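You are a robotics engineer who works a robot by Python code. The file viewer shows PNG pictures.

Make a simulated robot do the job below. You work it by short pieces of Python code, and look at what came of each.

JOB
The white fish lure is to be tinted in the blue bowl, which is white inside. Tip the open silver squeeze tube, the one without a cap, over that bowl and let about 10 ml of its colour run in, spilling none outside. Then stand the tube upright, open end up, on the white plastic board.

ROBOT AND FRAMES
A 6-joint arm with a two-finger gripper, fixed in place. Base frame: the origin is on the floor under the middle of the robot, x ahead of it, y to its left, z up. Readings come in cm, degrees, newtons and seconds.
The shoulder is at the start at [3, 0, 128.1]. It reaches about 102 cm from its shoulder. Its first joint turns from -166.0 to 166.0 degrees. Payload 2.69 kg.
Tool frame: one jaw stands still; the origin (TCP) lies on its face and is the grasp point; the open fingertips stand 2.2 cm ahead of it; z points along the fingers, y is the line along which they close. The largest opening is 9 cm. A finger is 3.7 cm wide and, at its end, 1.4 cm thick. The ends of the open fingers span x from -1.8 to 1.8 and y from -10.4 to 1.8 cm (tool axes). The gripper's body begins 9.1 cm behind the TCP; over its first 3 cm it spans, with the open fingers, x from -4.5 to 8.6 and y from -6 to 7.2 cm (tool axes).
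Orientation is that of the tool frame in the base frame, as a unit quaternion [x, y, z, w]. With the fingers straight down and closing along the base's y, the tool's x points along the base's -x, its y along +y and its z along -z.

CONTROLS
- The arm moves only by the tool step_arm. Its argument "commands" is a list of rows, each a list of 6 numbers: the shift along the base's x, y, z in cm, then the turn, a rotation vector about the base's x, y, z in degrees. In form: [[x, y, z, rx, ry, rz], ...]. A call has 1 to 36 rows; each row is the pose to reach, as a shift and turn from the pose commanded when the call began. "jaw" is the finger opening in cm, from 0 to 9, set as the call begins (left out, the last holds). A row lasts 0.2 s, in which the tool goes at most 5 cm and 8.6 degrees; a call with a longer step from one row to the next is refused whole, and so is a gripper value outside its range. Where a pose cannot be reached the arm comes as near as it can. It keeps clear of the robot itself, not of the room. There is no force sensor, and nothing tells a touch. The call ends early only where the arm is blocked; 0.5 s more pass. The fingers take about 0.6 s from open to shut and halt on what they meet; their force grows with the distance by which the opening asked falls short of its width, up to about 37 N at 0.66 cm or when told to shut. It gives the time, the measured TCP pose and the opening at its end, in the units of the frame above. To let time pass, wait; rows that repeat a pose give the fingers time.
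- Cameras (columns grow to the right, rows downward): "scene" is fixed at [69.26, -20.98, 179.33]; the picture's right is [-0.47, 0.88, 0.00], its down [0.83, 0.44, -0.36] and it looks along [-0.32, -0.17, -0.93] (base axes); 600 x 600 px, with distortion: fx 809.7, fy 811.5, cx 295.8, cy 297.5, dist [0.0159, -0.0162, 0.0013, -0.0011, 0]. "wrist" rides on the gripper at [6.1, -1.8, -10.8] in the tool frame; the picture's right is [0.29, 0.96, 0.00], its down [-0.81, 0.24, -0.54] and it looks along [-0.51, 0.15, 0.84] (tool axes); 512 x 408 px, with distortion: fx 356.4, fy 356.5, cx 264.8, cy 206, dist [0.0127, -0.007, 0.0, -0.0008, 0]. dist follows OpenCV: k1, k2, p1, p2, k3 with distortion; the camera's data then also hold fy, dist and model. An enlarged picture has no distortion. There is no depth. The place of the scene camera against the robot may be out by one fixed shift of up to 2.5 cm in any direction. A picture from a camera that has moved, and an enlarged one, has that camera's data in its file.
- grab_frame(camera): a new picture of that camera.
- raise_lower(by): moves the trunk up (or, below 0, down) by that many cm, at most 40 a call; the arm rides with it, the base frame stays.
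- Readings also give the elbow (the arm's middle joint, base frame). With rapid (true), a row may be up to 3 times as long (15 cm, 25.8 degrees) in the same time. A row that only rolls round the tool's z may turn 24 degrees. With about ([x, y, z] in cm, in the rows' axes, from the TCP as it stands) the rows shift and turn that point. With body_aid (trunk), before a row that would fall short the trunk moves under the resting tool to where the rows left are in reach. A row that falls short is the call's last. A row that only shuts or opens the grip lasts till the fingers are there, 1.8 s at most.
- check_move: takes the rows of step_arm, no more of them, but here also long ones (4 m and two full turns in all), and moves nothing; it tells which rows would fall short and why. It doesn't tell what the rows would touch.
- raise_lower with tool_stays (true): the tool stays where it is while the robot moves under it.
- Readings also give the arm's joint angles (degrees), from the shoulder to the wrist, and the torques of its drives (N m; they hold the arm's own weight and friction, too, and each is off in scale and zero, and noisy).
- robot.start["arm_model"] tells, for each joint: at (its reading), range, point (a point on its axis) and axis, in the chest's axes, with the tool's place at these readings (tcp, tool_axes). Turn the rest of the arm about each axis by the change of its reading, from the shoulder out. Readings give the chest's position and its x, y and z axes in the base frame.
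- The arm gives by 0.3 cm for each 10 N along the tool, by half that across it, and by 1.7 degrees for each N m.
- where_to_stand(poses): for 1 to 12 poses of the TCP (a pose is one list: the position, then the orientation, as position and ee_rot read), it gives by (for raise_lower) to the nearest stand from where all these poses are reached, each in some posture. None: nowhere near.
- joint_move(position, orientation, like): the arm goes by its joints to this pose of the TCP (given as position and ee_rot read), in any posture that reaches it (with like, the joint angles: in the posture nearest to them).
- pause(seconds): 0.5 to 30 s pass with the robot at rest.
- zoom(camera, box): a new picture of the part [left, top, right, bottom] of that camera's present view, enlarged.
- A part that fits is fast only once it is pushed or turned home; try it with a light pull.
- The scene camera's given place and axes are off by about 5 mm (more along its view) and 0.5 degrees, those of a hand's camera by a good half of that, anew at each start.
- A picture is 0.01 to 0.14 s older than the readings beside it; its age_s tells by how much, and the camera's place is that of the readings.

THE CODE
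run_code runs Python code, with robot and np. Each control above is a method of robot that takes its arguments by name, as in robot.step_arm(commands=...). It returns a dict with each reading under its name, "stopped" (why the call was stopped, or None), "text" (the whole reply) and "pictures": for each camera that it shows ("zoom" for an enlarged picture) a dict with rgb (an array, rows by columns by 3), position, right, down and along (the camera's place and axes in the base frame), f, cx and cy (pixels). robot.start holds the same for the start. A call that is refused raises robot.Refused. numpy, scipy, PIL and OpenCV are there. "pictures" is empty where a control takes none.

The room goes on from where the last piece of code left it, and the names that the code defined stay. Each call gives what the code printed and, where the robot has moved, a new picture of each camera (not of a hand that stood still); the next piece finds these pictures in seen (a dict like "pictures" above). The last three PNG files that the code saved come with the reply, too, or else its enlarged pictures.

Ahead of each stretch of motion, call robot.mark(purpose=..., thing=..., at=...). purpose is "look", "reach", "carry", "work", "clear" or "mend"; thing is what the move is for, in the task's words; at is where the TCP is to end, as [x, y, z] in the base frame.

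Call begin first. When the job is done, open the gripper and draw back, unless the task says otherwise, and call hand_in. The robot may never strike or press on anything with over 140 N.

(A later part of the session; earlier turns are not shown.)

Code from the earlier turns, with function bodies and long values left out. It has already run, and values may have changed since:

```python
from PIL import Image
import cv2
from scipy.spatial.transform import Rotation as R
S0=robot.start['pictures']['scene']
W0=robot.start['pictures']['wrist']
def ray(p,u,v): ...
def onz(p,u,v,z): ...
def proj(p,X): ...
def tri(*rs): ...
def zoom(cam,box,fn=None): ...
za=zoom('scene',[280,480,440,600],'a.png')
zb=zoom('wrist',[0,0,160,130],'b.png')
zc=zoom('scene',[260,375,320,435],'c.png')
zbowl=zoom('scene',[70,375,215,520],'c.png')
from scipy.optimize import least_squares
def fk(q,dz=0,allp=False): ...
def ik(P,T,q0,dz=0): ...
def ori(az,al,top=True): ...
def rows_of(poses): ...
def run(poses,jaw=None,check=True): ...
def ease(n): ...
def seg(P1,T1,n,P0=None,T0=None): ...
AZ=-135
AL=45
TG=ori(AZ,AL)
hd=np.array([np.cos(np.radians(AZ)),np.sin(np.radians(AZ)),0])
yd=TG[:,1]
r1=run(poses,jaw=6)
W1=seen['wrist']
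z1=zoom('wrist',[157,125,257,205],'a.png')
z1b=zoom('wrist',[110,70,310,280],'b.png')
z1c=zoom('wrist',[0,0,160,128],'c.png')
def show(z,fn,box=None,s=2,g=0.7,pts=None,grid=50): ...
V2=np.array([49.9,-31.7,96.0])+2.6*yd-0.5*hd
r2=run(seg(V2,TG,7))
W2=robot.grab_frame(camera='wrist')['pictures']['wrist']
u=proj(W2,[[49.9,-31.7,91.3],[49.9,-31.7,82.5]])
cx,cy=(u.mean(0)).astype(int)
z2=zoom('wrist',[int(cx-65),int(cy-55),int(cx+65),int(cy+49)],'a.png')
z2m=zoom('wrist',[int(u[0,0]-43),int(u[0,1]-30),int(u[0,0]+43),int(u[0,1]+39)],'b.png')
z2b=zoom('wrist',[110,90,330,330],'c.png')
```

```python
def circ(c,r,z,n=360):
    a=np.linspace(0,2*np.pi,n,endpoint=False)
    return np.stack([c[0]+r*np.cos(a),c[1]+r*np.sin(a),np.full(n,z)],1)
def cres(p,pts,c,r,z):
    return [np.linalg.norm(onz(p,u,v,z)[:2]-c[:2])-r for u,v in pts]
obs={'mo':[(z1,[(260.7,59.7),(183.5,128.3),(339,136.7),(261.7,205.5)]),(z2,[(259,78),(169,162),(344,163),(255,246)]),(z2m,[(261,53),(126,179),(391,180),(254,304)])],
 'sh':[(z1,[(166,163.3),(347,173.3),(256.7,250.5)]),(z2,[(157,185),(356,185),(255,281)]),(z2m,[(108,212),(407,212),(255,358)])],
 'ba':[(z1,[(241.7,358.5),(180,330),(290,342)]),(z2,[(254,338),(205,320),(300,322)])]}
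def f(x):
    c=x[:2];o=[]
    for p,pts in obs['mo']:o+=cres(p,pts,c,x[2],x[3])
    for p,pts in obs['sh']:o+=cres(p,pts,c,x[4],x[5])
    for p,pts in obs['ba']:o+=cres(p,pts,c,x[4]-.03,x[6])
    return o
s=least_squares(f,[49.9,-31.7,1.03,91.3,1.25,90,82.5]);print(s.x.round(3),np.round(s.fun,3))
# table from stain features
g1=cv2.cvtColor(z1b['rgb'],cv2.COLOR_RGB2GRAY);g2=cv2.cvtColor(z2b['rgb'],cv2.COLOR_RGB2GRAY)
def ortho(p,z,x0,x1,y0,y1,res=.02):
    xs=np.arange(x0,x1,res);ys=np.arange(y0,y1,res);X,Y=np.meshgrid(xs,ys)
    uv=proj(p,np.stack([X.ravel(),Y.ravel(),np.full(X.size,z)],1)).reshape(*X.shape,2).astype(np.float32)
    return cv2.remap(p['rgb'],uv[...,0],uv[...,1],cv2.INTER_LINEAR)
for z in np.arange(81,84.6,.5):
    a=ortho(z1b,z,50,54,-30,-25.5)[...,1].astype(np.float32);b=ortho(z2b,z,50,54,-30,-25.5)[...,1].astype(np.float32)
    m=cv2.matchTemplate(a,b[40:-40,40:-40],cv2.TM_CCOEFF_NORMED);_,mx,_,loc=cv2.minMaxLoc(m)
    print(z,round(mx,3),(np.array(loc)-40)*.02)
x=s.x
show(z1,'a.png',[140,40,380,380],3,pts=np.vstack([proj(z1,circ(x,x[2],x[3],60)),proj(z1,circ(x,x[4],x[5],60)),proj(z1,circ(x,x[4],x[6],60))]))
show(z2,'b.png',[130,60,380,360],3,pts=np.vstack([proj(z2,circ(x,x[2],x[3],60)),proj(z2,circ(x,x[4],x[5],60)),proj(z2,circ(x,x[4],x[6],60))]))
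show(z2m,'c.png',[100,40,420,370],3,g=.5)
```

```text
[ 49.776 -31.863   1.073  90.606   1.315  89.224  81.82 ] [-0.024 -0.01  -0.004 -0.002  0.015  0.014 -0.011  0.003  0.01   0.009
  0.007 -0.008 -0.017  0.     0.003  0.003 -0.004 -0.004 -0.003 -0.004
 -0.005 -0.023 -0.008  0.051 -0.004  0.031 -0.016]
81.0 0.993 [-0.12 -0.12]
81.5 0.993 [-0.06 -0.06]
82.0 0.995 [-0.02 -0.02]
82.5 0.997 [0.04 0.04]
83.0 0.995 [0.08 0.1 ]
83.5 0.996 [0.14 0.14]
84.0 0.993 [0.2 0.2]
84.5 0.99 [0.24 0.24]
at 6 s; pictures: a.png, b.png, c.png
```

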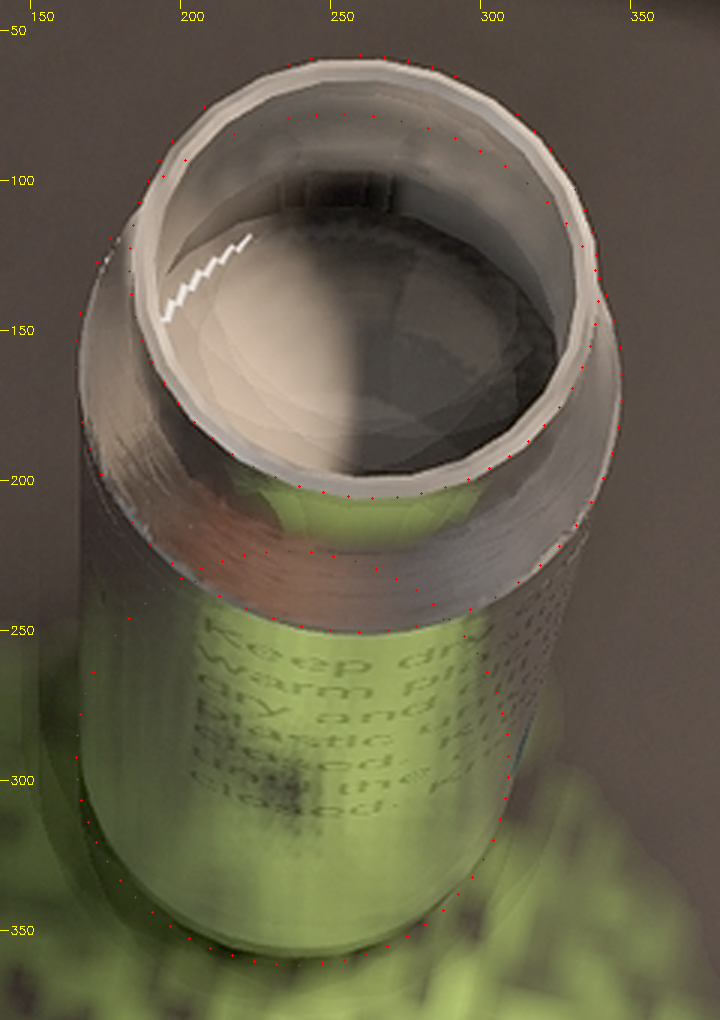

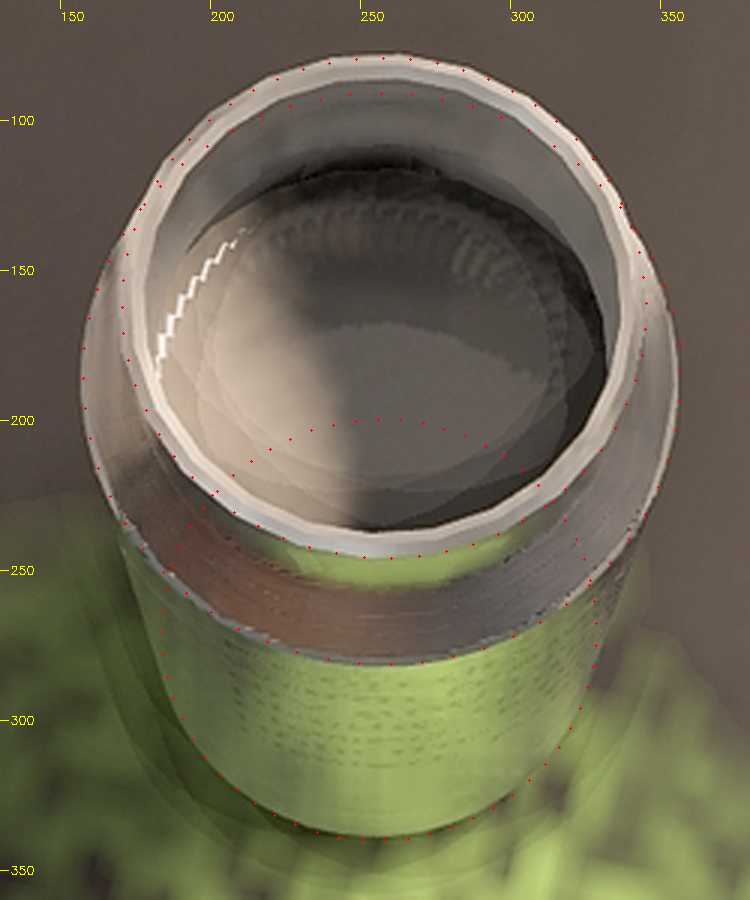

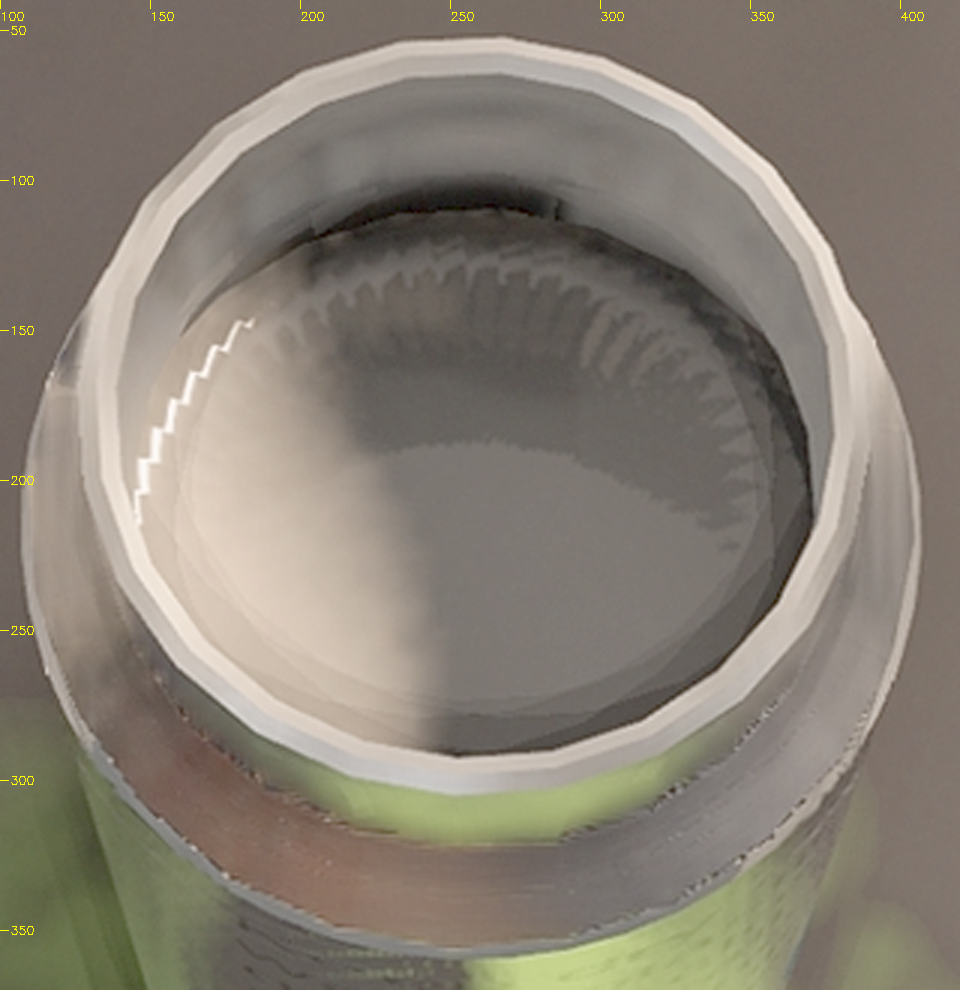

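```python
TX=s.x.copy();c=TX[:2]
print('mouth inner',np.array(cres(z2m,[(262,64.5),(139,180),(378,185),(255,292)],c,0,TX[3])).round(3))
lq=[(z1,[(253.3,109.5),(200,124.5),(313,139),(225,113.5),(290,119)]),(z2,[(256,116),(210,131),(305,130)]),(z2m,[(256,109.5),(202,119),(163,148),(330,131)])]
for z in np.arange(87.5,89.7,.25):
    print(z,[np.round(cres(p,pts,c,0,z),2).tolist() for p,pts in lq])
nk=[(z1,[(256.7,96.7),(215,107)]),(z2m,[(256,101)])]
for z in np.arange(89,90.2,.25): print('neck',z,[np.round(cres(p,pts,c,0,z),2).tolist() for p,pts in nk])
print('neck outer base',[ (z,np.round(cres(z1,[(262,223)],c,0,z)+cres(z2m,[(255,322)],c,0,z),2).tolist()) for z in np.arange(89.4,90.3,.2)])
```

```text
mouth inner [0.983 0.978 0.972 0.964]
87.5 [[1.46, 1.42, 1.39, 1.43, 1.46], [1.42, 1.37, 1.4], [1.42, 1.42, 1.37, 1.39]]
87.75 [[1.37, 1.35, 1.31, 1.35, 1.37], [1.35, 1.31, 1.34], [1.35, 1.36, 1.32, 1.33]]
88.0 [[1.28, 1.28, 1.24, 1.26, 1.28], [1.29, 1.25, 1.28], [1.29, 1.3, 1.27, 1.27]]
88.25 [[1.18, 1.21, 1.17, 1.18, 1.19], [1.22, 1.19, 1.22], [1.22, 1.24, 1.22, 1.21]]
88.5 [[1.09, 1.15, 1.1, 1.1, 1.1], [1.15, 1.14, 1.16], [1.15, 1.18, 1.17, 1.16]]
88.75 [[1.0, 1.09, 1.03, 1.02, 1.01], [1.09, 1.08, 1.1], [1.09, 1.12, 1.12, 1.1]]
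89.0 [[0.91, 1.04, 0.96, 0.94, 0.93], [1.02, 1.02, 1.04], [1.02, 1.06, 1.07, 1.04]]
89.25 [[0.82, 0.99, 0.91, 0.87, 0.84], [0.95, 0.97, 0.99], [0.95, 1.0, 1.03, 0.99]]
89.5 [[0.72, 0.94, 0.85, 0.79, 0.76], [0.89, 0.92, 0.93], [0.89, 0.94, 0.98, 0.93]]
neck 89.0 [[1.11, 1.1], [1.1]]
neck 89.25 [[1.01, 1.02], [1.03]]
neck 89.5 [[0.92, 0.96], [0.96]]
neck 89.75 [[0.83, 0.89], [0.9]]
neck 90.0 [[0.73, 0.83], [0.83]]
neck outer base [(np.float64(89.4), [0.96, 1.02]), (np.float64(89.60000000000001), [1.02, 1.05]), (np.float64(89.80000000000001), [1.08, 1.08]), (np.float64(90.00000000000001), [1.14, 1.11]), (np.float64(90.20000000000002), [1.2, 1.15])]
at 6 s; pictures: none, as the robot has not moved
```

```python
G0=np.array([49.78,-31.86,86.4])+1.9*yd
r3=run(seg(G0,TG,9))
W3=robot.grab_frame(camera='wrist')['pictures']['wrist']
u=proj(W3,[[*c,90.6],[*c,82]]);print(u)
z3=zoom('wrist',[110,60,330,280],'a.png')
z3m=zoom('wrist',[int(u[0,0]-80),int(u[0,1]-55),int(u[0,0]+80),int(u[0,1]+73)],'b.png')
x=TX
show(W3,'c.png',[100,40,340,340],3,pts=np.vstack([proj(W3,circ(x,x[2],x[3],60)),proj(W3,circ(x,x[4],x[5],60)),proj(W3,circ(x,x[4],x[6],60))]))
```

```text
t 8.3 pos [48.35, -30.34, 86.51] err [-0.09  0.18  0.11] rot err [ 0.13 -0.08 -0.26] grip 5.99 stopped None q [18.0, 73.7, 0.0, 80.7, -46.5, 59.9, -26.2]
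[[212.34019488 133.65393663]
 [200.78867585 204.7812256 ]]
at 8 s; pictures: scene, wrist, a.png, b.png, c.png
```

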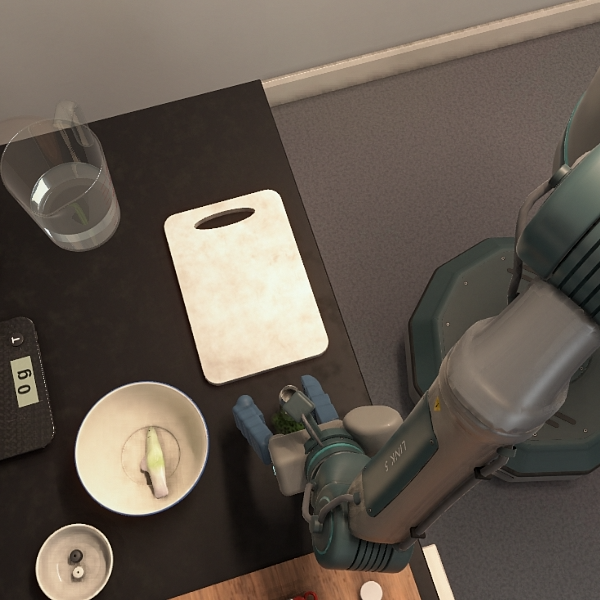

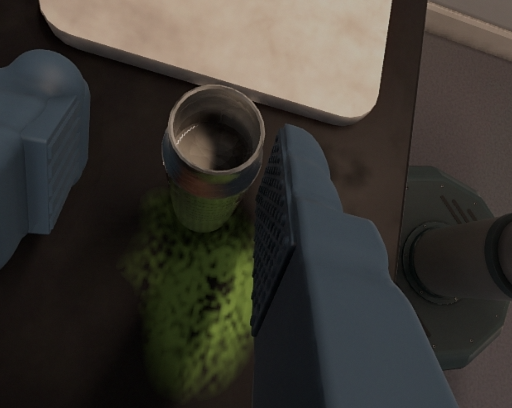

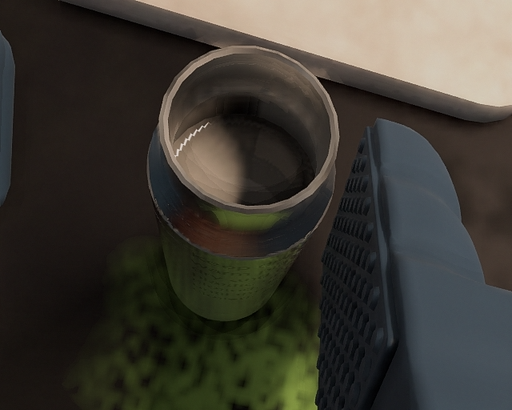

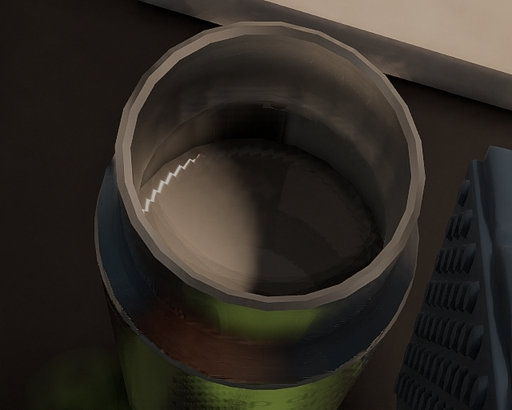

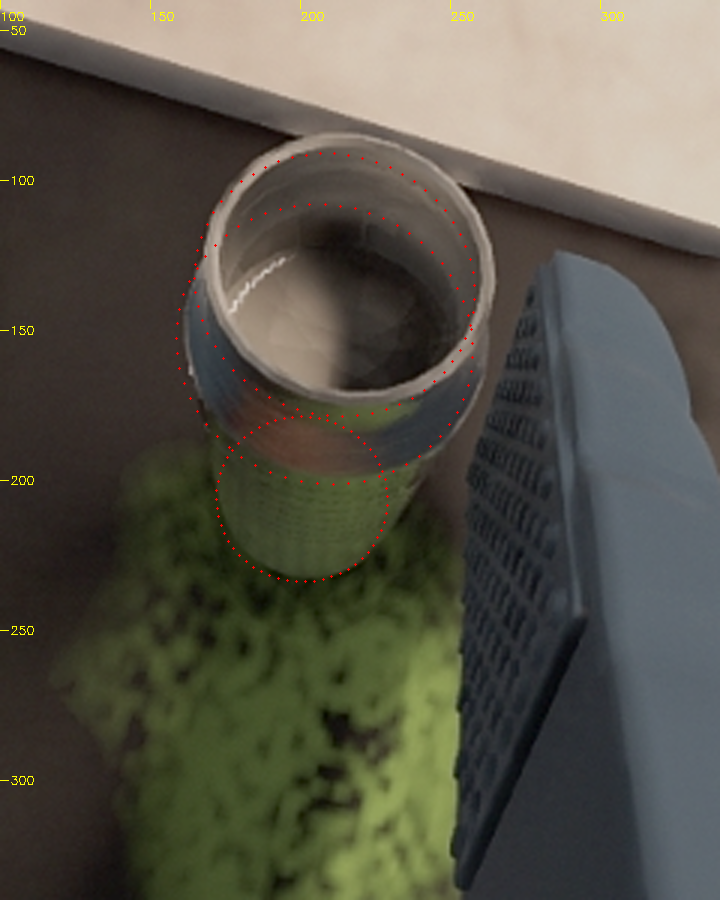

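```python
obs['mo']+= [(z3m,[(262,22),(116,150),(424,180),(275,309),(170,48),(385,75)])]
obs['sh']+= [(z3m,[(95,235),(260,387),(150,340)]),(z3,[(148,165),(235,257)])]
obs['ba']+= [(z3,[(222,321),(185,306),(260,308)])]
def adj(p,rv,dt=np.zeros(3)):
    q=dict(p);M=np.stack([p['right'],p['down'],p['along']],1);M2=M@R.from_rotvec(np.radians(rv)).as_matrix()
    q['right'],q['down'],q['along']=M2.T;q['position']=np.array(p['position'])+M@dt
    return q
def f(x):
    c=x[:2];o=[];A=lambda p:adj(p,x[7:10])
    for p,pts in obs['mo']:o+=cres(A(p),pts,c,x[2],x[3])
    for p,pts in obs['sh']:o+=cres(A(p),pts,c,x[4],x[5])
    for p,pts in obs['ba']:o+=cres(A(p),pts,c,x[4]-.03,x[6])
    return np.r_[o,x[7:10]*.03]
s=least_squares(f,np.r_[TX,0,0,0]);print(s.x.round(3),np.round(s.fun,3))
TX=s.x[:7].copy();RV=s.x[7:10].copy();c=TX[:2]
Pm=np.array(r3['position']);Tm=R.from_quat(r3['ee_rot']).as_matrix()
print('tube axis at TCP height in tool',Tm.T@(np.r_[c,Pm[2]]-Pm))
A=lambda p:adj(p,RV)
print('mouth inner',np.array(cres(A(z3m),[(262,34),(131,150),(412,180),(275,296)],c,0,TX[3])).round(3))
lq2=lq+[(z3m,[(250,139),(190,148),(148,180),(330,165),(370,210)])]
for z in np.arange(87.75,88.8,.125):
    print(z,[np.round(cres(A(p),pts,c,0,z),2).tolist() for p,pts in lq2])
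for z in np.arange(89.2,90.2,.2): print('neck',z,[np.round(cres(A(p),pts,c,0,z),2).tolist() for p,pts in nk+[(z3m,[(255,102),(185,120),(145,165)])]])
# table height from board edge/stain
for z in np.arange(81.5,83.1,.25):
    a=ortho(A(z1b),z,50.5,54,-29.5,-26)[...,1].astype(np.float32);b=ortho(A(W3),z,50.5,54,-29.5,-26)[...,1].astype(np.float32)
    a=a-cv2.GaussianBlur(a,(0,0),15);b=b-cv2.GaussianBlur(b,(0,0),15)
    m=cv2.matchTemplate(a,b[30:-30,30:-30],cv2.TM_CCOEFF_NORMED);_,mx,_,loc=cv2.minMaxLoc(m)
    print(z,round(mx,3),(np.array(loc)-30)*.02)
z3b=zoom('wrist',[20,0,420,140],'a.png')
show(z3m,'b.png',[80,10,440,400],2,g=.5)
```

```text
[ 49.682 -31.795   1.052  91.075   1.281  89.713  82.651   0.421   0.338
  -0.487] [-0.013  0.02  -0.027 -0.001  0.01   0.028 -0.036 -0.     0.006  0.023
 -0.019 -0.012 -0.01  -0.003  0.01   0.006  0.004  0.012  0.011 -0.005
  0.004  0.014 -0.012 -0.011  0.008 -0.011 -0.013 -0.01   0.015 -0.023
 -0.024  0.001 -0.01  -0.023  0.078 -0.033 -0.022 -0.011  0.016 -0.015
  0.075  0.013  0.01  -0.015]
tube axis at TCP height in tool [ 0.05613877 -1.97144902  0.05429298]
mouth inner [0.95  0.952 0.975 0.967]
87.75 [[1.56, 1.5, 1.47, 1.53, 1.55], [1.48, 1.42, 1.45], [1.48, 1.48, 1.41, 1.45], [1.66, 1.62, 1.5, 1.67, 1.59]]
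87.875 [[1.52, 1.46, 1.43, 1.48, 1.51], [1.45, 1.39, 1.42], [1.45, 1.45, 1.38, 1.42], [1.61, 1.57, 1.45, 1.61, 1.54]]
88.0 [[1.47, 1.42, 1.39, 1.44, 1.46], [1.41, 1.36, 1.39], [1.41, 1.41, 1.35, 1.39], [1.55, 1.52, 1.41, 1.56, 1.49]]
88.125 [[1.42, 1.39, 1.35, 1.4, 1.42], [1.38, 1.33, 1.36], [1.38, 1.38, 1.33, 1.36], [1.49, 1.47, 1.37, 1.5, 1.45]]
88.25 [[1.37, 1.35, 1.31, 1.35, 1.37], [1.35, 1.3, 1.33], [1.35, 1.35, 1.3, 1.33], [1.44, 1.41, 1.33, 1.45, 1.4]]
88.375 [[1.33, 1.31, 1.27, 1.31, 1.32], [1.31, 1.27, 1.3], [1.31, 1.32, 1.28, 1.29], [1.38, 1.36, 1.29, 1.39, 1.36]]
88.5 [[1.28, 1.28, 1.23, 1.27, 1.28], [1.28, 1.24, 1.27], [1.28, 1.29, 1.25, 1.26], [1.32, 1.31, 1.25, 1.34, 1.31]]
88.625 [[1.23, 1.25, 1.19, 1.23, 1.23], [1.24, 1.21, 1.24], [1.24, 1.26, 1.23, 1.23], [1.27, 1.26, 1.22, 1.28, 1.27]]
88.75 [[1.19, 1.21, 1.16, 1.19, 1.19], [1.21, 1.18, 1.2], [1.21, 1.23, 1.2, 1.2], [1.21, 1.21, 1.18, 1.23, 1.22]]
neck 89.2 [[1.22, 1.19], [1.17], [1.35, 1.28, 1.16]]
neck 89.4 [[1.14, 1.13], [1.11], [1.25, 1.2, 1.1]]
neck 89.60000000000001 [[1.06, 1.07], [1.06], [1.15, 1.12, 1.05]]
neck 89.80000000000001 [[0.99, 1.01], [1.0], [1.06, 1.04, 1.01]]
neck 90.00000000000001 [[0.91, 0.96], [0.95], [0.96, 0.97, 0.97]]
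81.5 0.888 [-0.1  -0.24]
81.75 0.897 [-0.08 -0.18]
82.0 0.905 [-0.04 -0.14]
82.25 0.911 [-0.02 -0.1 ]
82.5 0.912 [ 0.   -0.04]
82.75 0.909 [0.04 0.  ]
83.0 0.904 [0.06 0.04]
at 8 s; pictures: a.png, b.png
```

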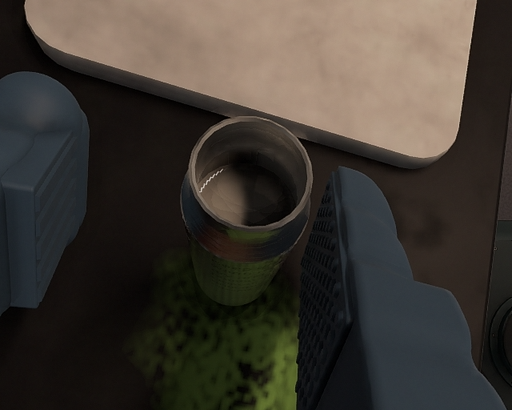

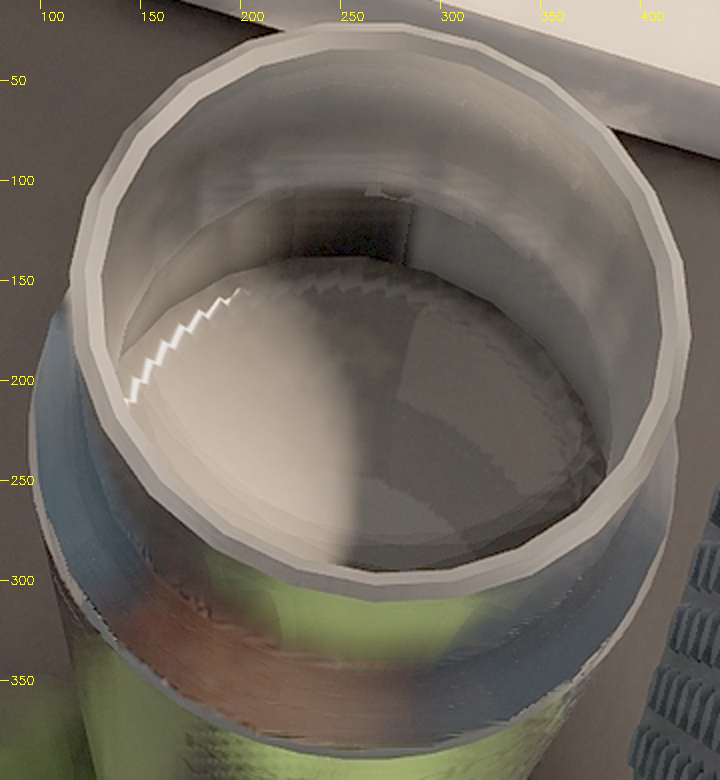

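```python
G1=G0-0.62*yd
r4=run(seg(G1,TG,2),jaw=3.3)
r4=run([(G1,TG)]*3,jaw=2.1)
W4=robot.grab_frame(camera='wrist')['pictures']['wrist']
z4=zoom('wrist',[130,60,350,280],'a.png')
x=TX
show(W4,'c.png',[120,40,360,340],3,pts=np.vstack([proj(A(W4),circ(x,x[2],x[3],60)),proj(A(W4),circ(x,x[4],x[5],60)),proj(A(W4),circ(x,x[4],x[6],60))]))
print(r4['joint torques'])
```

```text
t 9.3 pos [48.77, -30.94, 86.49] err [-0.1   0.01  0.09] rot err [ 0.18 -0.06 -0.4 ] grip 3.28 stopped None q [18.4, 74.2, 0.0, 79.2, -46.2, 60.5, -27.2]
t 10.2 pos [48.77, -30.9, 86.48] err [-0.1   0.05  0.08] rot err [ 0.25  0.13 -0.08] grip 2.26 stopped None q [18.3, 74.2, 0.0, 79.2, -46.1, 60.5, -27.3]
[1.62, -30.44, 1.75, -7.24, -0.56, 0.96, -0.17]
at 10 s; pictures: scene, wrist, a.png, c.png
```

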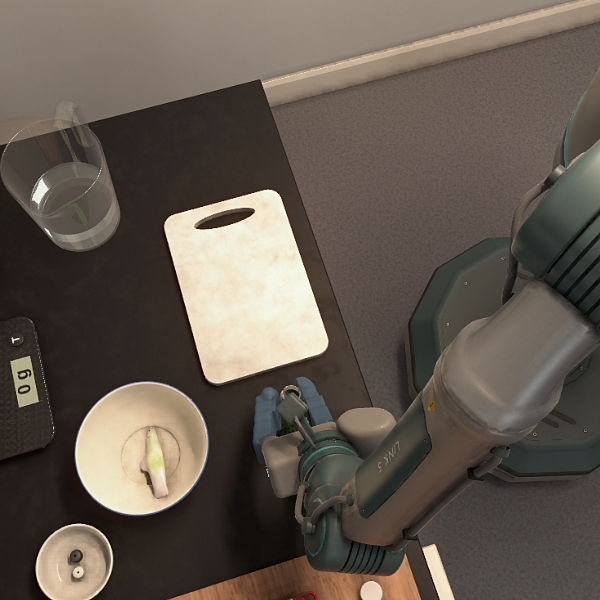

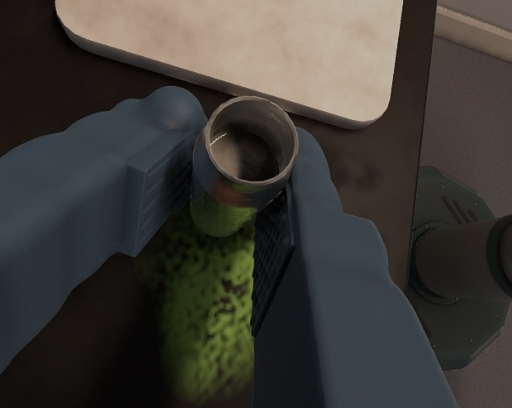

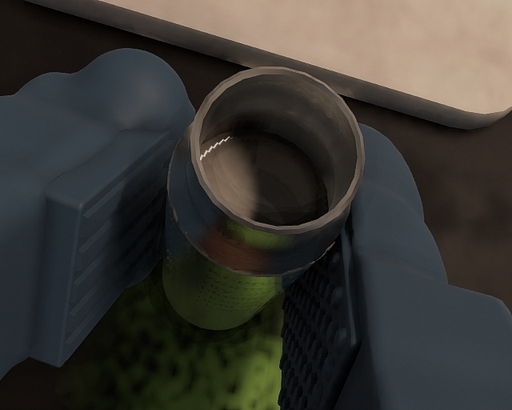

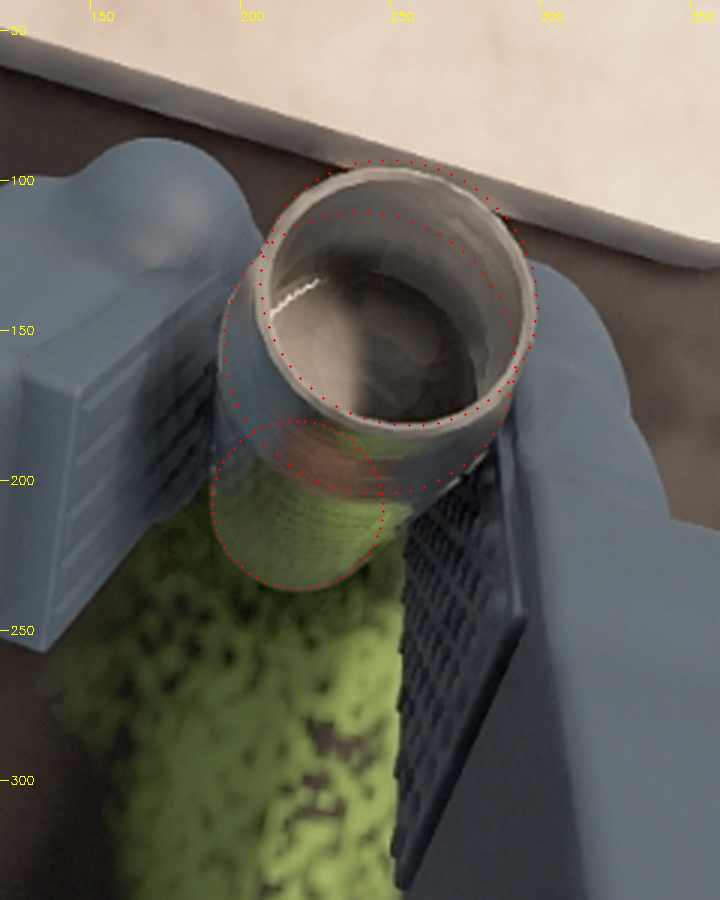

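```python
ZT=82.62
# scene camera correction
st_w=onz(A(z1b),256,291,ZT)
Sz=dict(S0)
def sc(p,x): 
    q=adj(p,x[3:6]);q['position']=np.array(p['position'])+x[:3];return q
# board edges from wrist
print('board near edge, wrist',[[onz(A(p),u,v,z).round(2).tolist() for p,u,v in [(W1,200,116),(W2,180,135),(W3,150,62)]] for z in (83.4,)])
# stain registration by image matching
zst=zoom('scene',[240,360,360,480])
for z in (ZT,):
    a=ortho(S0,z,48,56,-32,-24)[...,1].astype(np.float32);b=ortho(A(z1b),z,48,56,-32,-24)[...,1].astype(np.float32)
    m=cv2.matchTemplate(a,b[100:-60,100:-60],cv2.TM_CCOEFF_NORMED);_,mx,_,loc=cv2.minMaxLoc(m);dst=(np.array(loc)-100)*.02
    print('stain scene-wrist',mx,dst)
print('mouth scene-wrist',onz(zc,299.5,193,TX[3])[:2]-TX[:2])
print('screw',[ (z,(onz(za,389,389,z)-onz(A(W1),217,406,z)).round(2)) for z in (83,83.5,84,84.5)])
print('cap',[ (z,(onz(za,342,552,z)-onz(A(zb),308,139,z)).round(2)) for z in (83,83.5,84,84.5,85)])
# bowl rim from blue pixels
im=zbowl['rgb'].astype(int);m=(im[...,2]-im[...,0]>35)
vs,us=np.nonzero(m);print(len(us))
rp=np.stack([us,vs],1)[::10]
def fitc(P):
    Am=np.c_[2*P[:,:2],np.ones(len(P))];k=np.linalg.lstsq(Am,(P[:,:2]**2).sum(1),rcond=None)[0]
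    return k[:2],np.sqrt(k[2]+k[0]**2+k[1]**2)
im=z1c['rgb'].astype(int)
wp=[(2,27),(60,52),(110,87),(150,126),(183,167)]
for z in (86,87,88,89,90,91):
    cc,rr=fitc(np.array([onz(zbowl,u,v,z) for u,v in rp]));print(z,cc.round(2),round(rr,2),'wrist dist',np.round(cres(A(z1c),wp,cc,rr,z),2))
bp=[(212,345),(454,322),(335,213),(310,454),(240,265),(240,415),(420,245),(420,410)]
for z in (82.8,83.2,83.6):
    cc,rr=fitc(np.array([onz(zbowl,u,v,z) for u,v in bp]));print('bottom',z,cc.round(2),round(rr,2))
show(zbowl,'a.png',[180,180,500,540],3,g=1.3,pts=bp)
```

```text
board near edge, wrist [[[46.79, -37.25, 83.4], [47.22, -37.33, 83.4], [48.43, -38.38, 83.4]]]
stain scene-wrist 0.9897082448005676 [ 0.   -0.38]
mouth scene-wrist [-0.01324331 -0.25510487]
screw [(83, array([ 0.29, -0.26,  0.  ])), (83.5, array([ 0.39, -0.14,  0.  ])), (84, array([ 0.49, -0.01,  0.  ])), (84.5, array([0.6 , 0.12, 0.  ]))]
cap [(83, array([0.31, 0.09, 0.  ])), (83.5, array([ 0.47, -0.13,  0.  ])), (84, array([ 0.62, -0.34,  0.  ])), (84.5, array([ 0.78, -0.56,  0.  ])), (85, array([ 0.94, -0.78,  0.  ]))]
5180
86 [ 61.9  -44.93] 7.67 wrist dist [ 0.55  0.32  0.01 -0.28 -0.48]
87 [ 61.98 -44.68] 7.59 wrist dist [ 0.22  0.09 -0.12 -0.3  -0.4 ]
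88 [ 62.06 -44.42] 7.5 wrist dist [-0.08 -0.11 -0.21 -0.29 -0.3 ]
89 [ 62.14 -44.16] 7.42 wrist dist [-0.33 -0.26 -0.25 -0.24 -0.16]
90 [ 62.22 -43.91] 7.34 wrist dist [-0.54 -0.36 -0.25 -0.15  0.01]
91 [ 62.3  -43.65] 7.26 wrist dist [-0.69 -0.41 -0.21 -0.02  0.2 ]
bottom 82.8 [ 62.07 -44.25] 3.44
bottom 83.2 [ 62.1  -44.15] 3.43
bottom 83.6 [ 62.12 -44.05] 3.42
at 10 s; pictures: a.png
```

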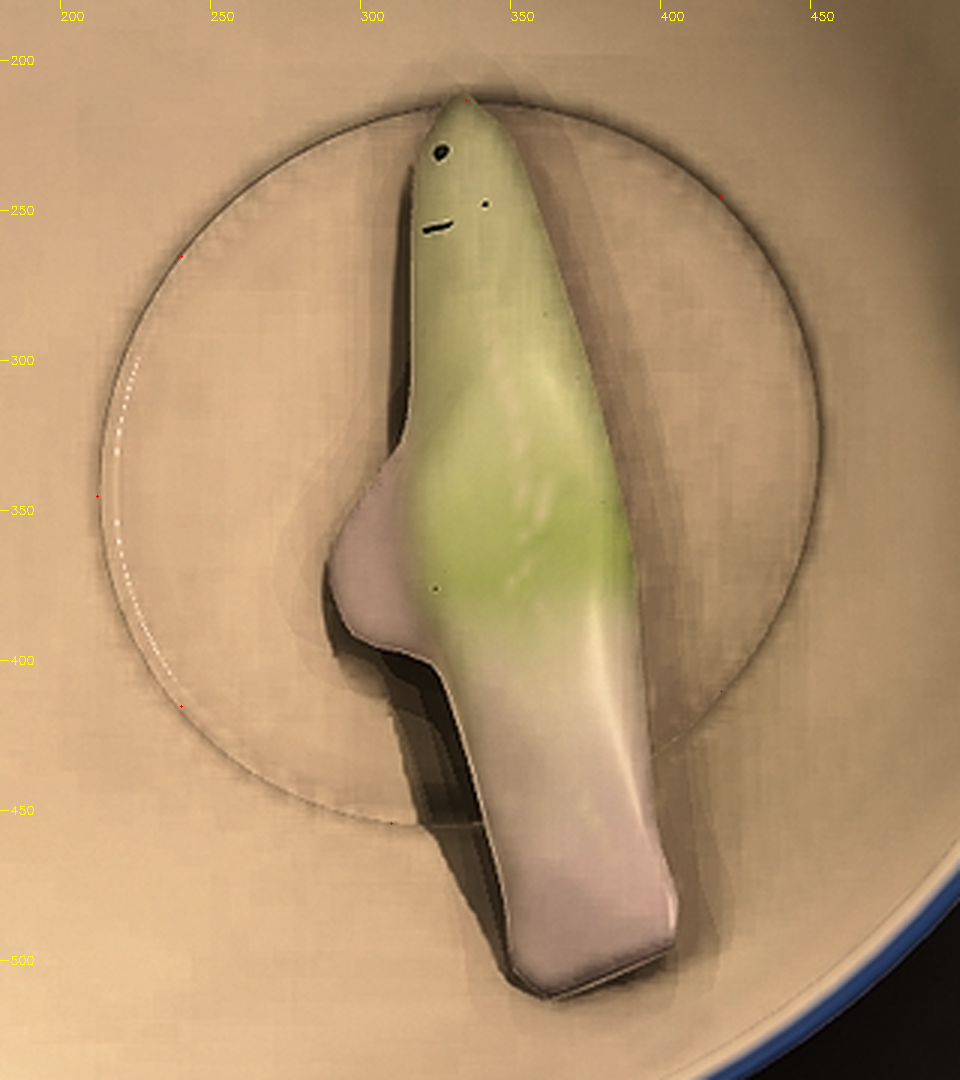

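```python
def make(rin=1.20,rn=0.96,H=8.45,z0=0.1,zs=6.9,zn=7.33):
    zz=np.linspace(z0,H,1200);r=np.interp(zz,[0,zs,zn,H],[rin,rin,rn,rn]);dz=zz[1]-zz[0]
    def vol(th,head=0.):
        t=np.radians(th)
        # level through the low lip; u = radial coordinate toward the low side
        lvl=H*np.cos(t)-rn*np.sin(t)+head
        u0=np.clip((zz*np.cos(t)-lvl)/np.sin(t)/r,-1,1)
        return (r*r*(np.arccos(u0)-u0*np.sqrt(1-u0*u0))).sum()*dz
    def up(h): return (np.pi*r*r)[zz<h].sum()*dz
    return vol,up
vol,up=make()
V0=up(88.72-82.63);print('V0',V0)
for th in range(50,96,2): print(th,round(vol(th),1),round(V0-vol(th),1),'| head .1:',round(V0-vol(th,.1),1))
```

```text
V0 27.125815819419113
50 31.8 -4.6 | head .1: -5.2
52 31.4 -4.3 | head .1: -4.9
54 31.0 -3.9 | head .1: -4.5
56 30.6 -3.5 | head .1: -4.1
58 30.1 -3.0 | head .1: -3.7
60 29.5 -2.4 | head .1: -3.2
62 28.9 -1.8 | head .1: -2.6
64 28.2 -1.1 | head .1: -1.9
66 27.4 -0.2 | head .1: -1.2
68 26.4 0.7 | head .1: -0.3
70 25.2 1.9 | head .1: 0.8
72 23.8 3.3 | head .1: 2.1
74 22.0 5.1 | head .1: 3.7
76 19.8 7.4 | head .1: 5.7
78 17.1 10.0 | head .1: 8.3
80 14.3 12.8 | head .1: 11.1
82 11.4 15.7 | head .1: 13.9
84 8.6 18.5 | head .1: 16.8
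86 6.0 21.1 | head .1: 19.5
88 3.6 23.5 | head .1: 22.1
90 1.6 25.5 | head .1: 24.3
92 0.4 26.8 | head .1: 26.0
94 0.1 27.0 | head .1: 26.8
at 10 s; pictures: none, as the robot has not moved
```

```python
from scipy.interpolate import PchipInterpolator, CubicSpline
Pg=np.array(r4['position']);Tg=R.from_quat(r4['ee_rot']).as_matrix()
up_=np.array([0,0,1.])
a_t=TG.T@up_                      # tube axis in tool
m_t=np.array([0,-1.28,0])+a_t*(TX[3]-Pg[2])
f_t=TG.T@hd
lip_t=m_t+0.96*f_t
print(Tg.T@up_,a_t,Tg.T@(np.r_[TX[:2],TX[3]]-Pg),m_t)
BC=np.array([62.1,-43.9]);RIM=89.5
LIP=np.r_[BC,0]+0.8*hd-1.3*yd
def lipz(th): return np.interp(th,[0,45,60,66,78,95],[100,97.6,95.6,94.8,93.4,93.4])
def pour_pose(th):
    T=ori(AZ,AL+th);L=LIP.copy();L[2]=lipz(th)
    return L-T@lip_t,T
# sample points of the hand and the tube in the tool frame
pts_t=[m_t-a_t*l+1.28*(np.cos(a)*f_t+np.sin(a)*np.array([0,1,0])) for l in (0,2,4,6,8.45) for a in np.arange(0,6.28,.4)]
pts_t+=[np.array([x,y,z]) for x in(-1.9,0,1.9) for y in(-4.6,-2.5,0,2) for z in(2.2,0)]+[np.array([x,y,z]) for x in(-2.2,2.2) for y in(-6,3.5) for z in(-3,-6)]
pts_t+=[np.array([x,y,z]) for x in(-4.5,2,8.6) for y in(-6,0,7.2) for z in(-9.1,-12.1)]
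pts_t=np.array(pts_t)
def clear(P,T):
    X=P+pts_t@T.T;rr=np.linalg.norm(X[:,:2]-BC,axis=1)
    return np.hypot(rr-7.35,np.maximum(X[:,2]-RIM,0)).min()
Pe,Te=pour_pose(60);print(Pe)
B=[G1,G1+[0,0,9.5],G1+[0,0,12]+(Pe-G1)*[.35,.35,0],Pe+[0,0,1.5]-(Pe-G1)*[.15,.15,0],Pe]
from scipy.special import comb
def bez(B,s): n=len(B)-1;return sum(comb(n,i)*s**i*(1-s)**(n-i)*np.array(B[i]) for i in range(n+1))
def sm(x): x=np.clip(x,0,1);return x*x*(3-2*x)
N=26
poses=[(bez(B,s),ori(AZ,AL+60*sm((k/N-.25)/.75))) for k,s in zip(range(1,N+1),ease(N))]
print([round(clear(*p),1) for p in poses])
print([round(clear(*pour_pose(t)),1) for t in range(60,92,3)])
print(robot.check_move(commands=rows_of(poses+[pour_pose(t) for t in (70,80,90)]))['text'])
robot.mark(purpose='carry',thing='open silver squeeze tube',at=[float(v) for v in Pe])
r5=run(poses)
W5=robot.grab_frame(camera='wrist')['pictures']['wrist']
z5=zoom('wrist',[180,75,320,187],'a.png')
```

```text
[ 0.70610103  0.0046768  -0.70809566] [ 0.70710678  0.         -0.70710678] [ 3.23905498 -1.25658803 -3.26770709] [ 3.24920689 -1.28       -3.24920689]
[ 64.70176368 -41.3265206   94.13384816]
[np.float64(5.2), np.float64(5.3), np.float64(5.4), np.float64(5.5), np.float64(5.4), np.float64(5.3), np.float64(5.4), np.float64(4.9), np.float64(4.3), np.float64(3.8), np.float64(3.4), np.float64(3.4), np.float64(3.0), np.float64(2.7), np.float64(2.7), np.float64(2.7), np.float64(2.9), np.float64(2.9), np.float64(2.9), np.float64(2.7), np.float64(2.5), np.float64(2.2), np.float64(2.0), np.float64(1.9), np.float64(1.8), np.float64(1.8)]
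[np.float64(1.8), np.float64(1.7), np.float64(1.6), np.float64(1.6), np.float64(1.7), np.float64(1.8), np.float64(1.8), np.float64(1.9), np.float64(2.0), np.float64(2.2), np.float64(2.3)]
every row is in reach
t 15.9 pos [64.68, -41.39, 94.15] err [-0.02 -0.06  0.02] rot err [0.24 0.3  0.11] grip 2.26 stopped None q [38.7, 73.5, 0.0, 51.6, 18.5, 54.8, -94.6]
at 16 s; pictures: scene, wrist, a.png
```

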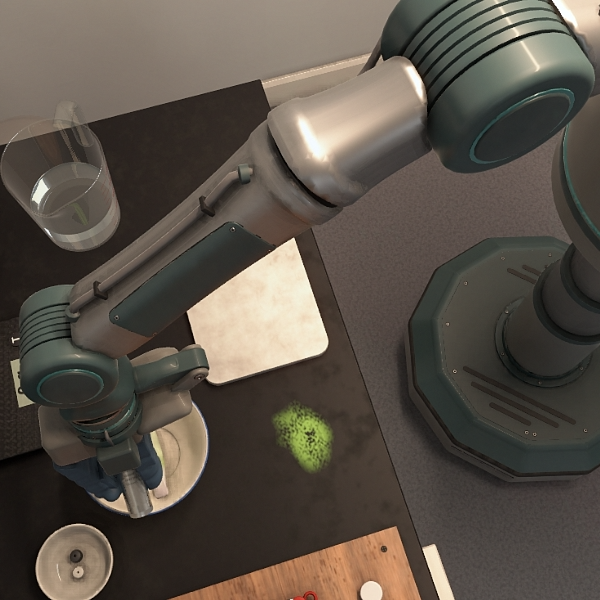

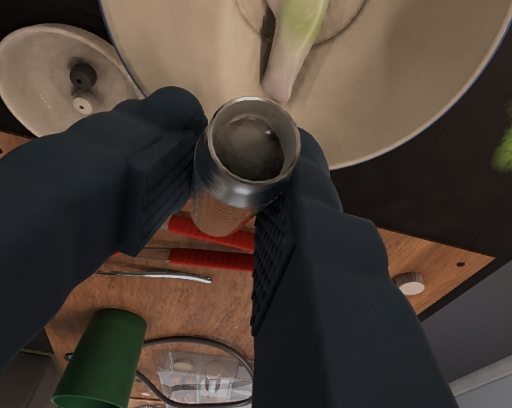

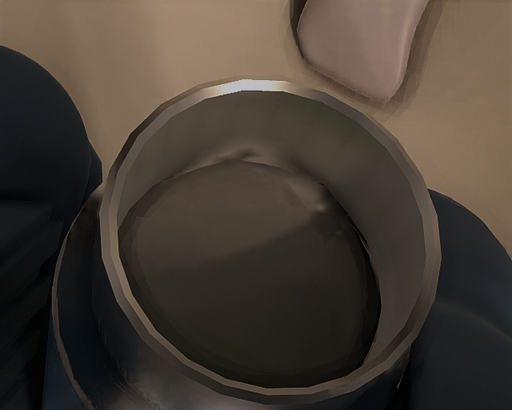

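```python
def tube_frame(r,mt=None):
    P=np.array(r['position']);T=R.from_quat(r['ee_rot']).as_matrix()
    mt=m_t if mt is None else mt
    return P+T@mt,T@a_t,T@f_t,T[:,1]
def ring(fr,rad,depth=0,n=90):
    m,a,f_,y=fr;t=np.linspace(0,2*np.pi,n,endpoint=False)
    return m-a*depth+rad*(np.outer(np.cos(t),f_)+np.outer(np.sin(t),y))
def fit_mouth(p,r,pts,rad=1.052):
    def f(d):
        m,a,_,_=tube_frame(r,m_t+d);o=[]
        for u,v in pts:
            O,D=ray(p,u,v);X=O+D*((m-O)@a)/(D@a);o.append(np.linalg.norm(X-m)-rad)
        return o
    s=least_squares(f,np.zeros(3));return s.x,s.fun
def hit_inner(p,fr,u,v,rin=1.2,rn=.96):
    m,a,f_,y=fr;O,D=ray(p,u,v);t0=((m-O)@a)/(D@a)
    ts=t0+np.arange(0,10,.004);X=O+np.outer(ts,D);d=(m-X)@a;rr=np.linalg.norm(X-m+np.outer(d,a),axis=1)
    i=np.argmax(rr>np.interp(d,[0,1.12,1.55,9],[rn,rn,rin,rin]));return X[i],d[i]
mo5=[(252,78),(175,97),(117,160),(100,225),(125,310),(205,380),(280,403),(370,376),(425,320),(441,255),(405,155),(330,95)]
d5,res=fit_mouth(A(z5),r5,mo5);print(d5.round(3),np.round(res,3))
fr=tube_frame(r5,m_t+d5);th=np.degrees(np.arccos(fr[1][2]));lip=fr[0]+.96*fr[2];print('tilt',th,'lip',lip)
for u,v in [(245,161),(200,166),(160,183),(125,220),(290,171),(330,194),(362,235),(380,290)]:
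    X,d=hit_inner(A(z5),fr,u,v);print((u,v),round(d,2),'head',round(X[2]-lip[2],3),'V',round(vol(th,X[2]-lip[2]),2))
show(z5,'a.png',[90,60,460,410],3,g=.5,pts=np.vstack([proj(A(z5),ring(fr,1.052)),proj(A(z5),ring(fr,.96))]))
z5b=zoom('wrist',[200,0,400,160],'b.png')
zs5=zoom('scene',[70,375,215,520],'c.png')
rim5=[(100,3),(112,45),(133,83),(335,169),(380,155),(420,133),(470,88),(510,25)]
for z in (88.5,89,89.5,90,90.5):
    cc,rr=fitc(np.array([onz(A(W5),u,v,z) for u,v in rim5]));print(z,cc.round(2),round(rr,2))
```

```text
[-0.208  0.301 -0.127] [-0.004  0.011  0.002  0.01  -0.002 -0.021  0.008 -0.008  0.012  0.014
 -0.01  -0.013]
tilt 59.96305163374305 lip [ 62.35376589 -45.12842637  95.78844427]
(245, 161) 1.02 head -0.489 V 25.69
(200, 166) 1.03 head -0.384 V 26.55
(160, 183) 1.01 head -0.184 V 28.14
(125, 220) 1.02 head 0.099 V 30.29
(290, 171) 1.01 head -0.504 V 25.57
(330, 194) 1.01 head -0.426 V 26.2
(362, 235) 1.05 head -0.259 V 27.54
(380, 290) 1.06 head 0.05 V 29.93
88.5 [ 61.93 -44.16] 7.81
89 [ 61.86 -44.31] 7.54
89.5 [ 61.79 -44.47] 7.28
90 [ 61.72 -44.62] 7.01
90.5 [ 61.65 -44.77] 6.74
at 19 s; pictures: a.png, b.png, c.png
```

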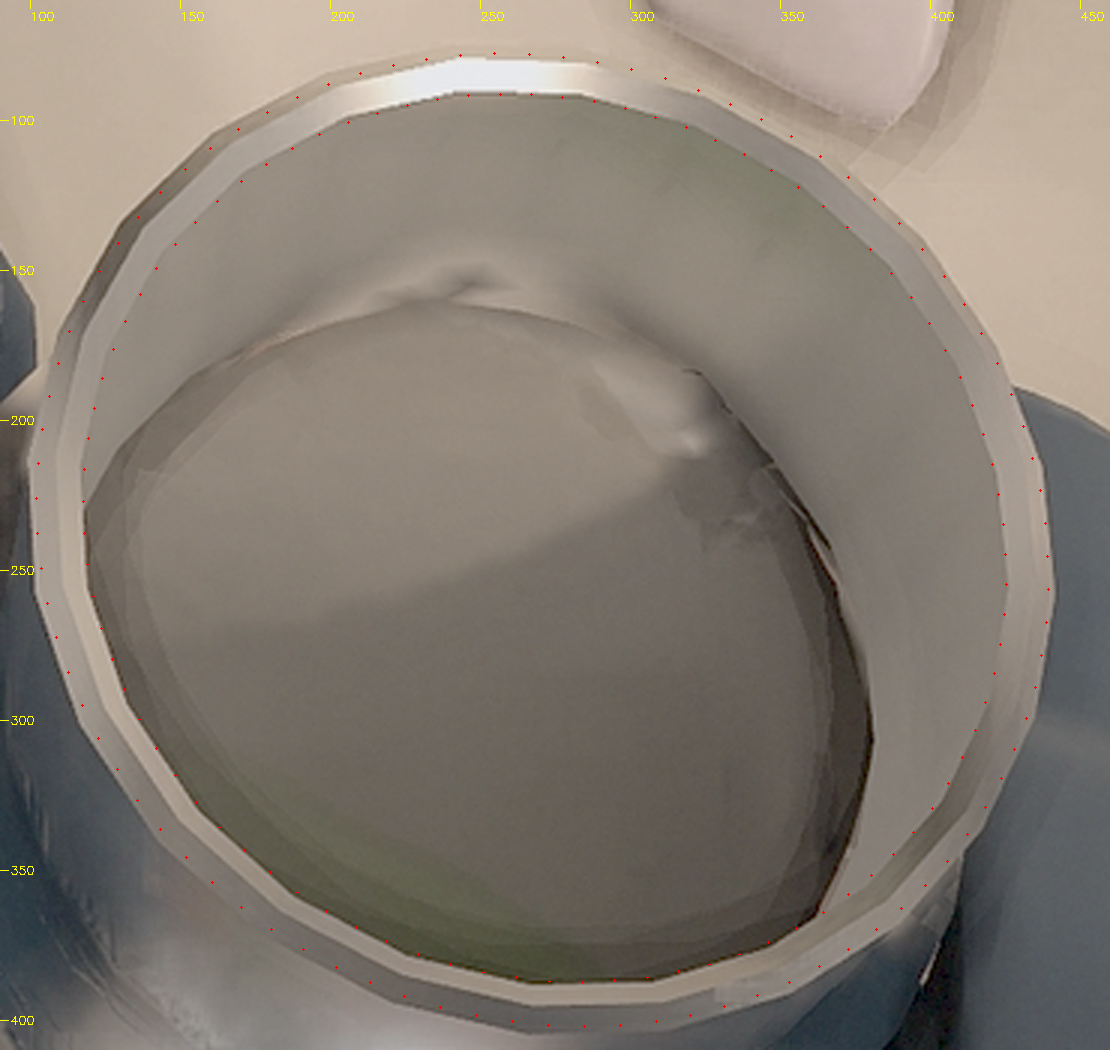

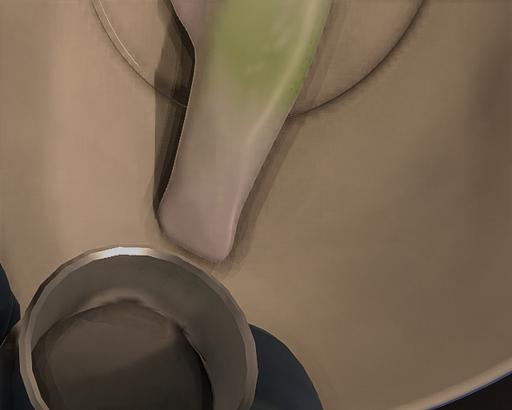

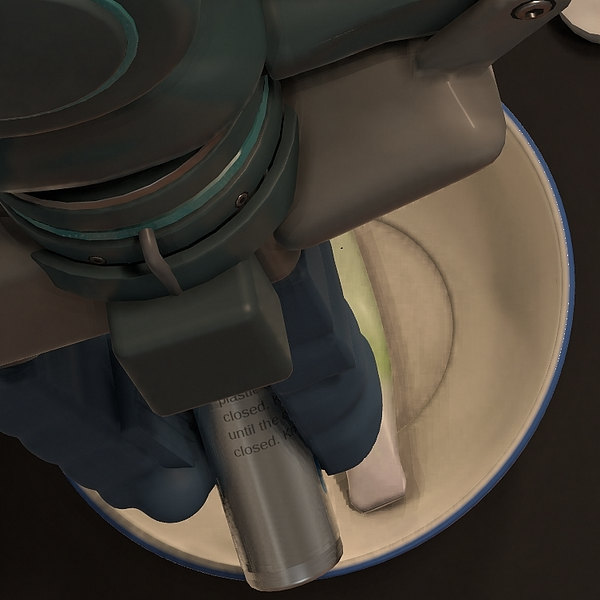

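```python
def cam_in_tool(p,r):
    P=np.array(r['position']);T=R.from_quat(r['ee_rot']).as_matrix()
    return T.T@(p['position']-P),T.T@np.stack([p['right'],p['down'],p['along']],1)
for n,p,r in [('0',W0,robot.start),('1',W1,r1),('2',W2,r2),('3',W3,r3),('4',W4,r4),('z4',z4,r4),('5',W5,r5),('z5',z5,r5),('z5b',z5b,r5),('seen',seen['wrist'],r5)]:
    a,M=cam_in_tool(p,r);print(n,a.round(2),M[:,2].round(4),M[:,0].round(4),p['position'])
z5n=zoom('wrist',[180,75,320,187]);print(z5n['position'],z5n['along'],z5['position'],z5['along'])
zz=[zoom('wrist',[210,100,296,169]) for i in range(4)]
im=np.mean([z['rgb'] for z in zz],0);lo,hi=np.percentile(im,[3,85])
Image.fromarray(np.clip((im-lo)/(hi-lo)*255,0,255).astype(np.uint8)).resize((1024,820),Image.BICUBIC).save('a.png')
```

```text
0 [  6.1   -1.86 -10.75] [-0.5153  0.1567  0.8426] [ 0.2887  0.9575 -0.0015] [ 52.7    0.71 124.2 ]
1 [  6.12  -1.93 -10.83] [-0.5136  0.1567  0.8436] [ 0.2879  0.9576 -0.0027] [ 55.37 -25.08 115.01]
2 [  6.15  -1.71 -10.83] [-0.5123  0.1549  0.8448] [ 2.882e-01  9.576e-01 -7.000e-04] [ 51.94 -28.39 108.15]
3 [  6.19  -1.79 -10.76] [-0.5141  0.1545  0.8437] [2.882e-01 9.575e-01 1.000e-04] [ 51.89 -29.36  98.5 ]
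4 [  6.11  -1.9  -10.9 ] [-0.5149  0.1551  0.8432] [ 0.2853  0.9584 -0.002 ] [ 52.54 -29.91  98.5 ]
z4 [  6.11  -1.9  -10.9 ] [-0.5149  0.1551  0.8432] [ 0.2853  0.9584 -0.002 ] [ 52.54 -29.91  98.5 ]
5 [  5.96  -1.67 -10.95] [-0.515   0.1545  0.8432] [0.2892 0.9573 0.0013] [ 59.85 -48.69 103.18]
z5 [  5.96  -1.66 -10.95] [-0.515   0.1544  0.8432] [0.2892 0.9573 0.0014] [ 59.84 -48.69 103.18]
z5b [  5.95  -1.67 -10.96] [-0.5147  0.154   0.8434] [0.2893 0.9573 0.0017] [ 59.85 -48.69 103.19]
seen [  5.96  -1.67 -10.95] [-0.515   0.1543  0.8432] [0.2892 0.9573 0.0014] [ 59.85 -48.69 103.18]
[ 59.85 -48.69 103.19] [ 0.3923  0.6185 -0.6809] [ 59.84 -48.69 103.18] [ 0.3922  0.6189 -0.6806]
at 22 s; pictures: a.png
```

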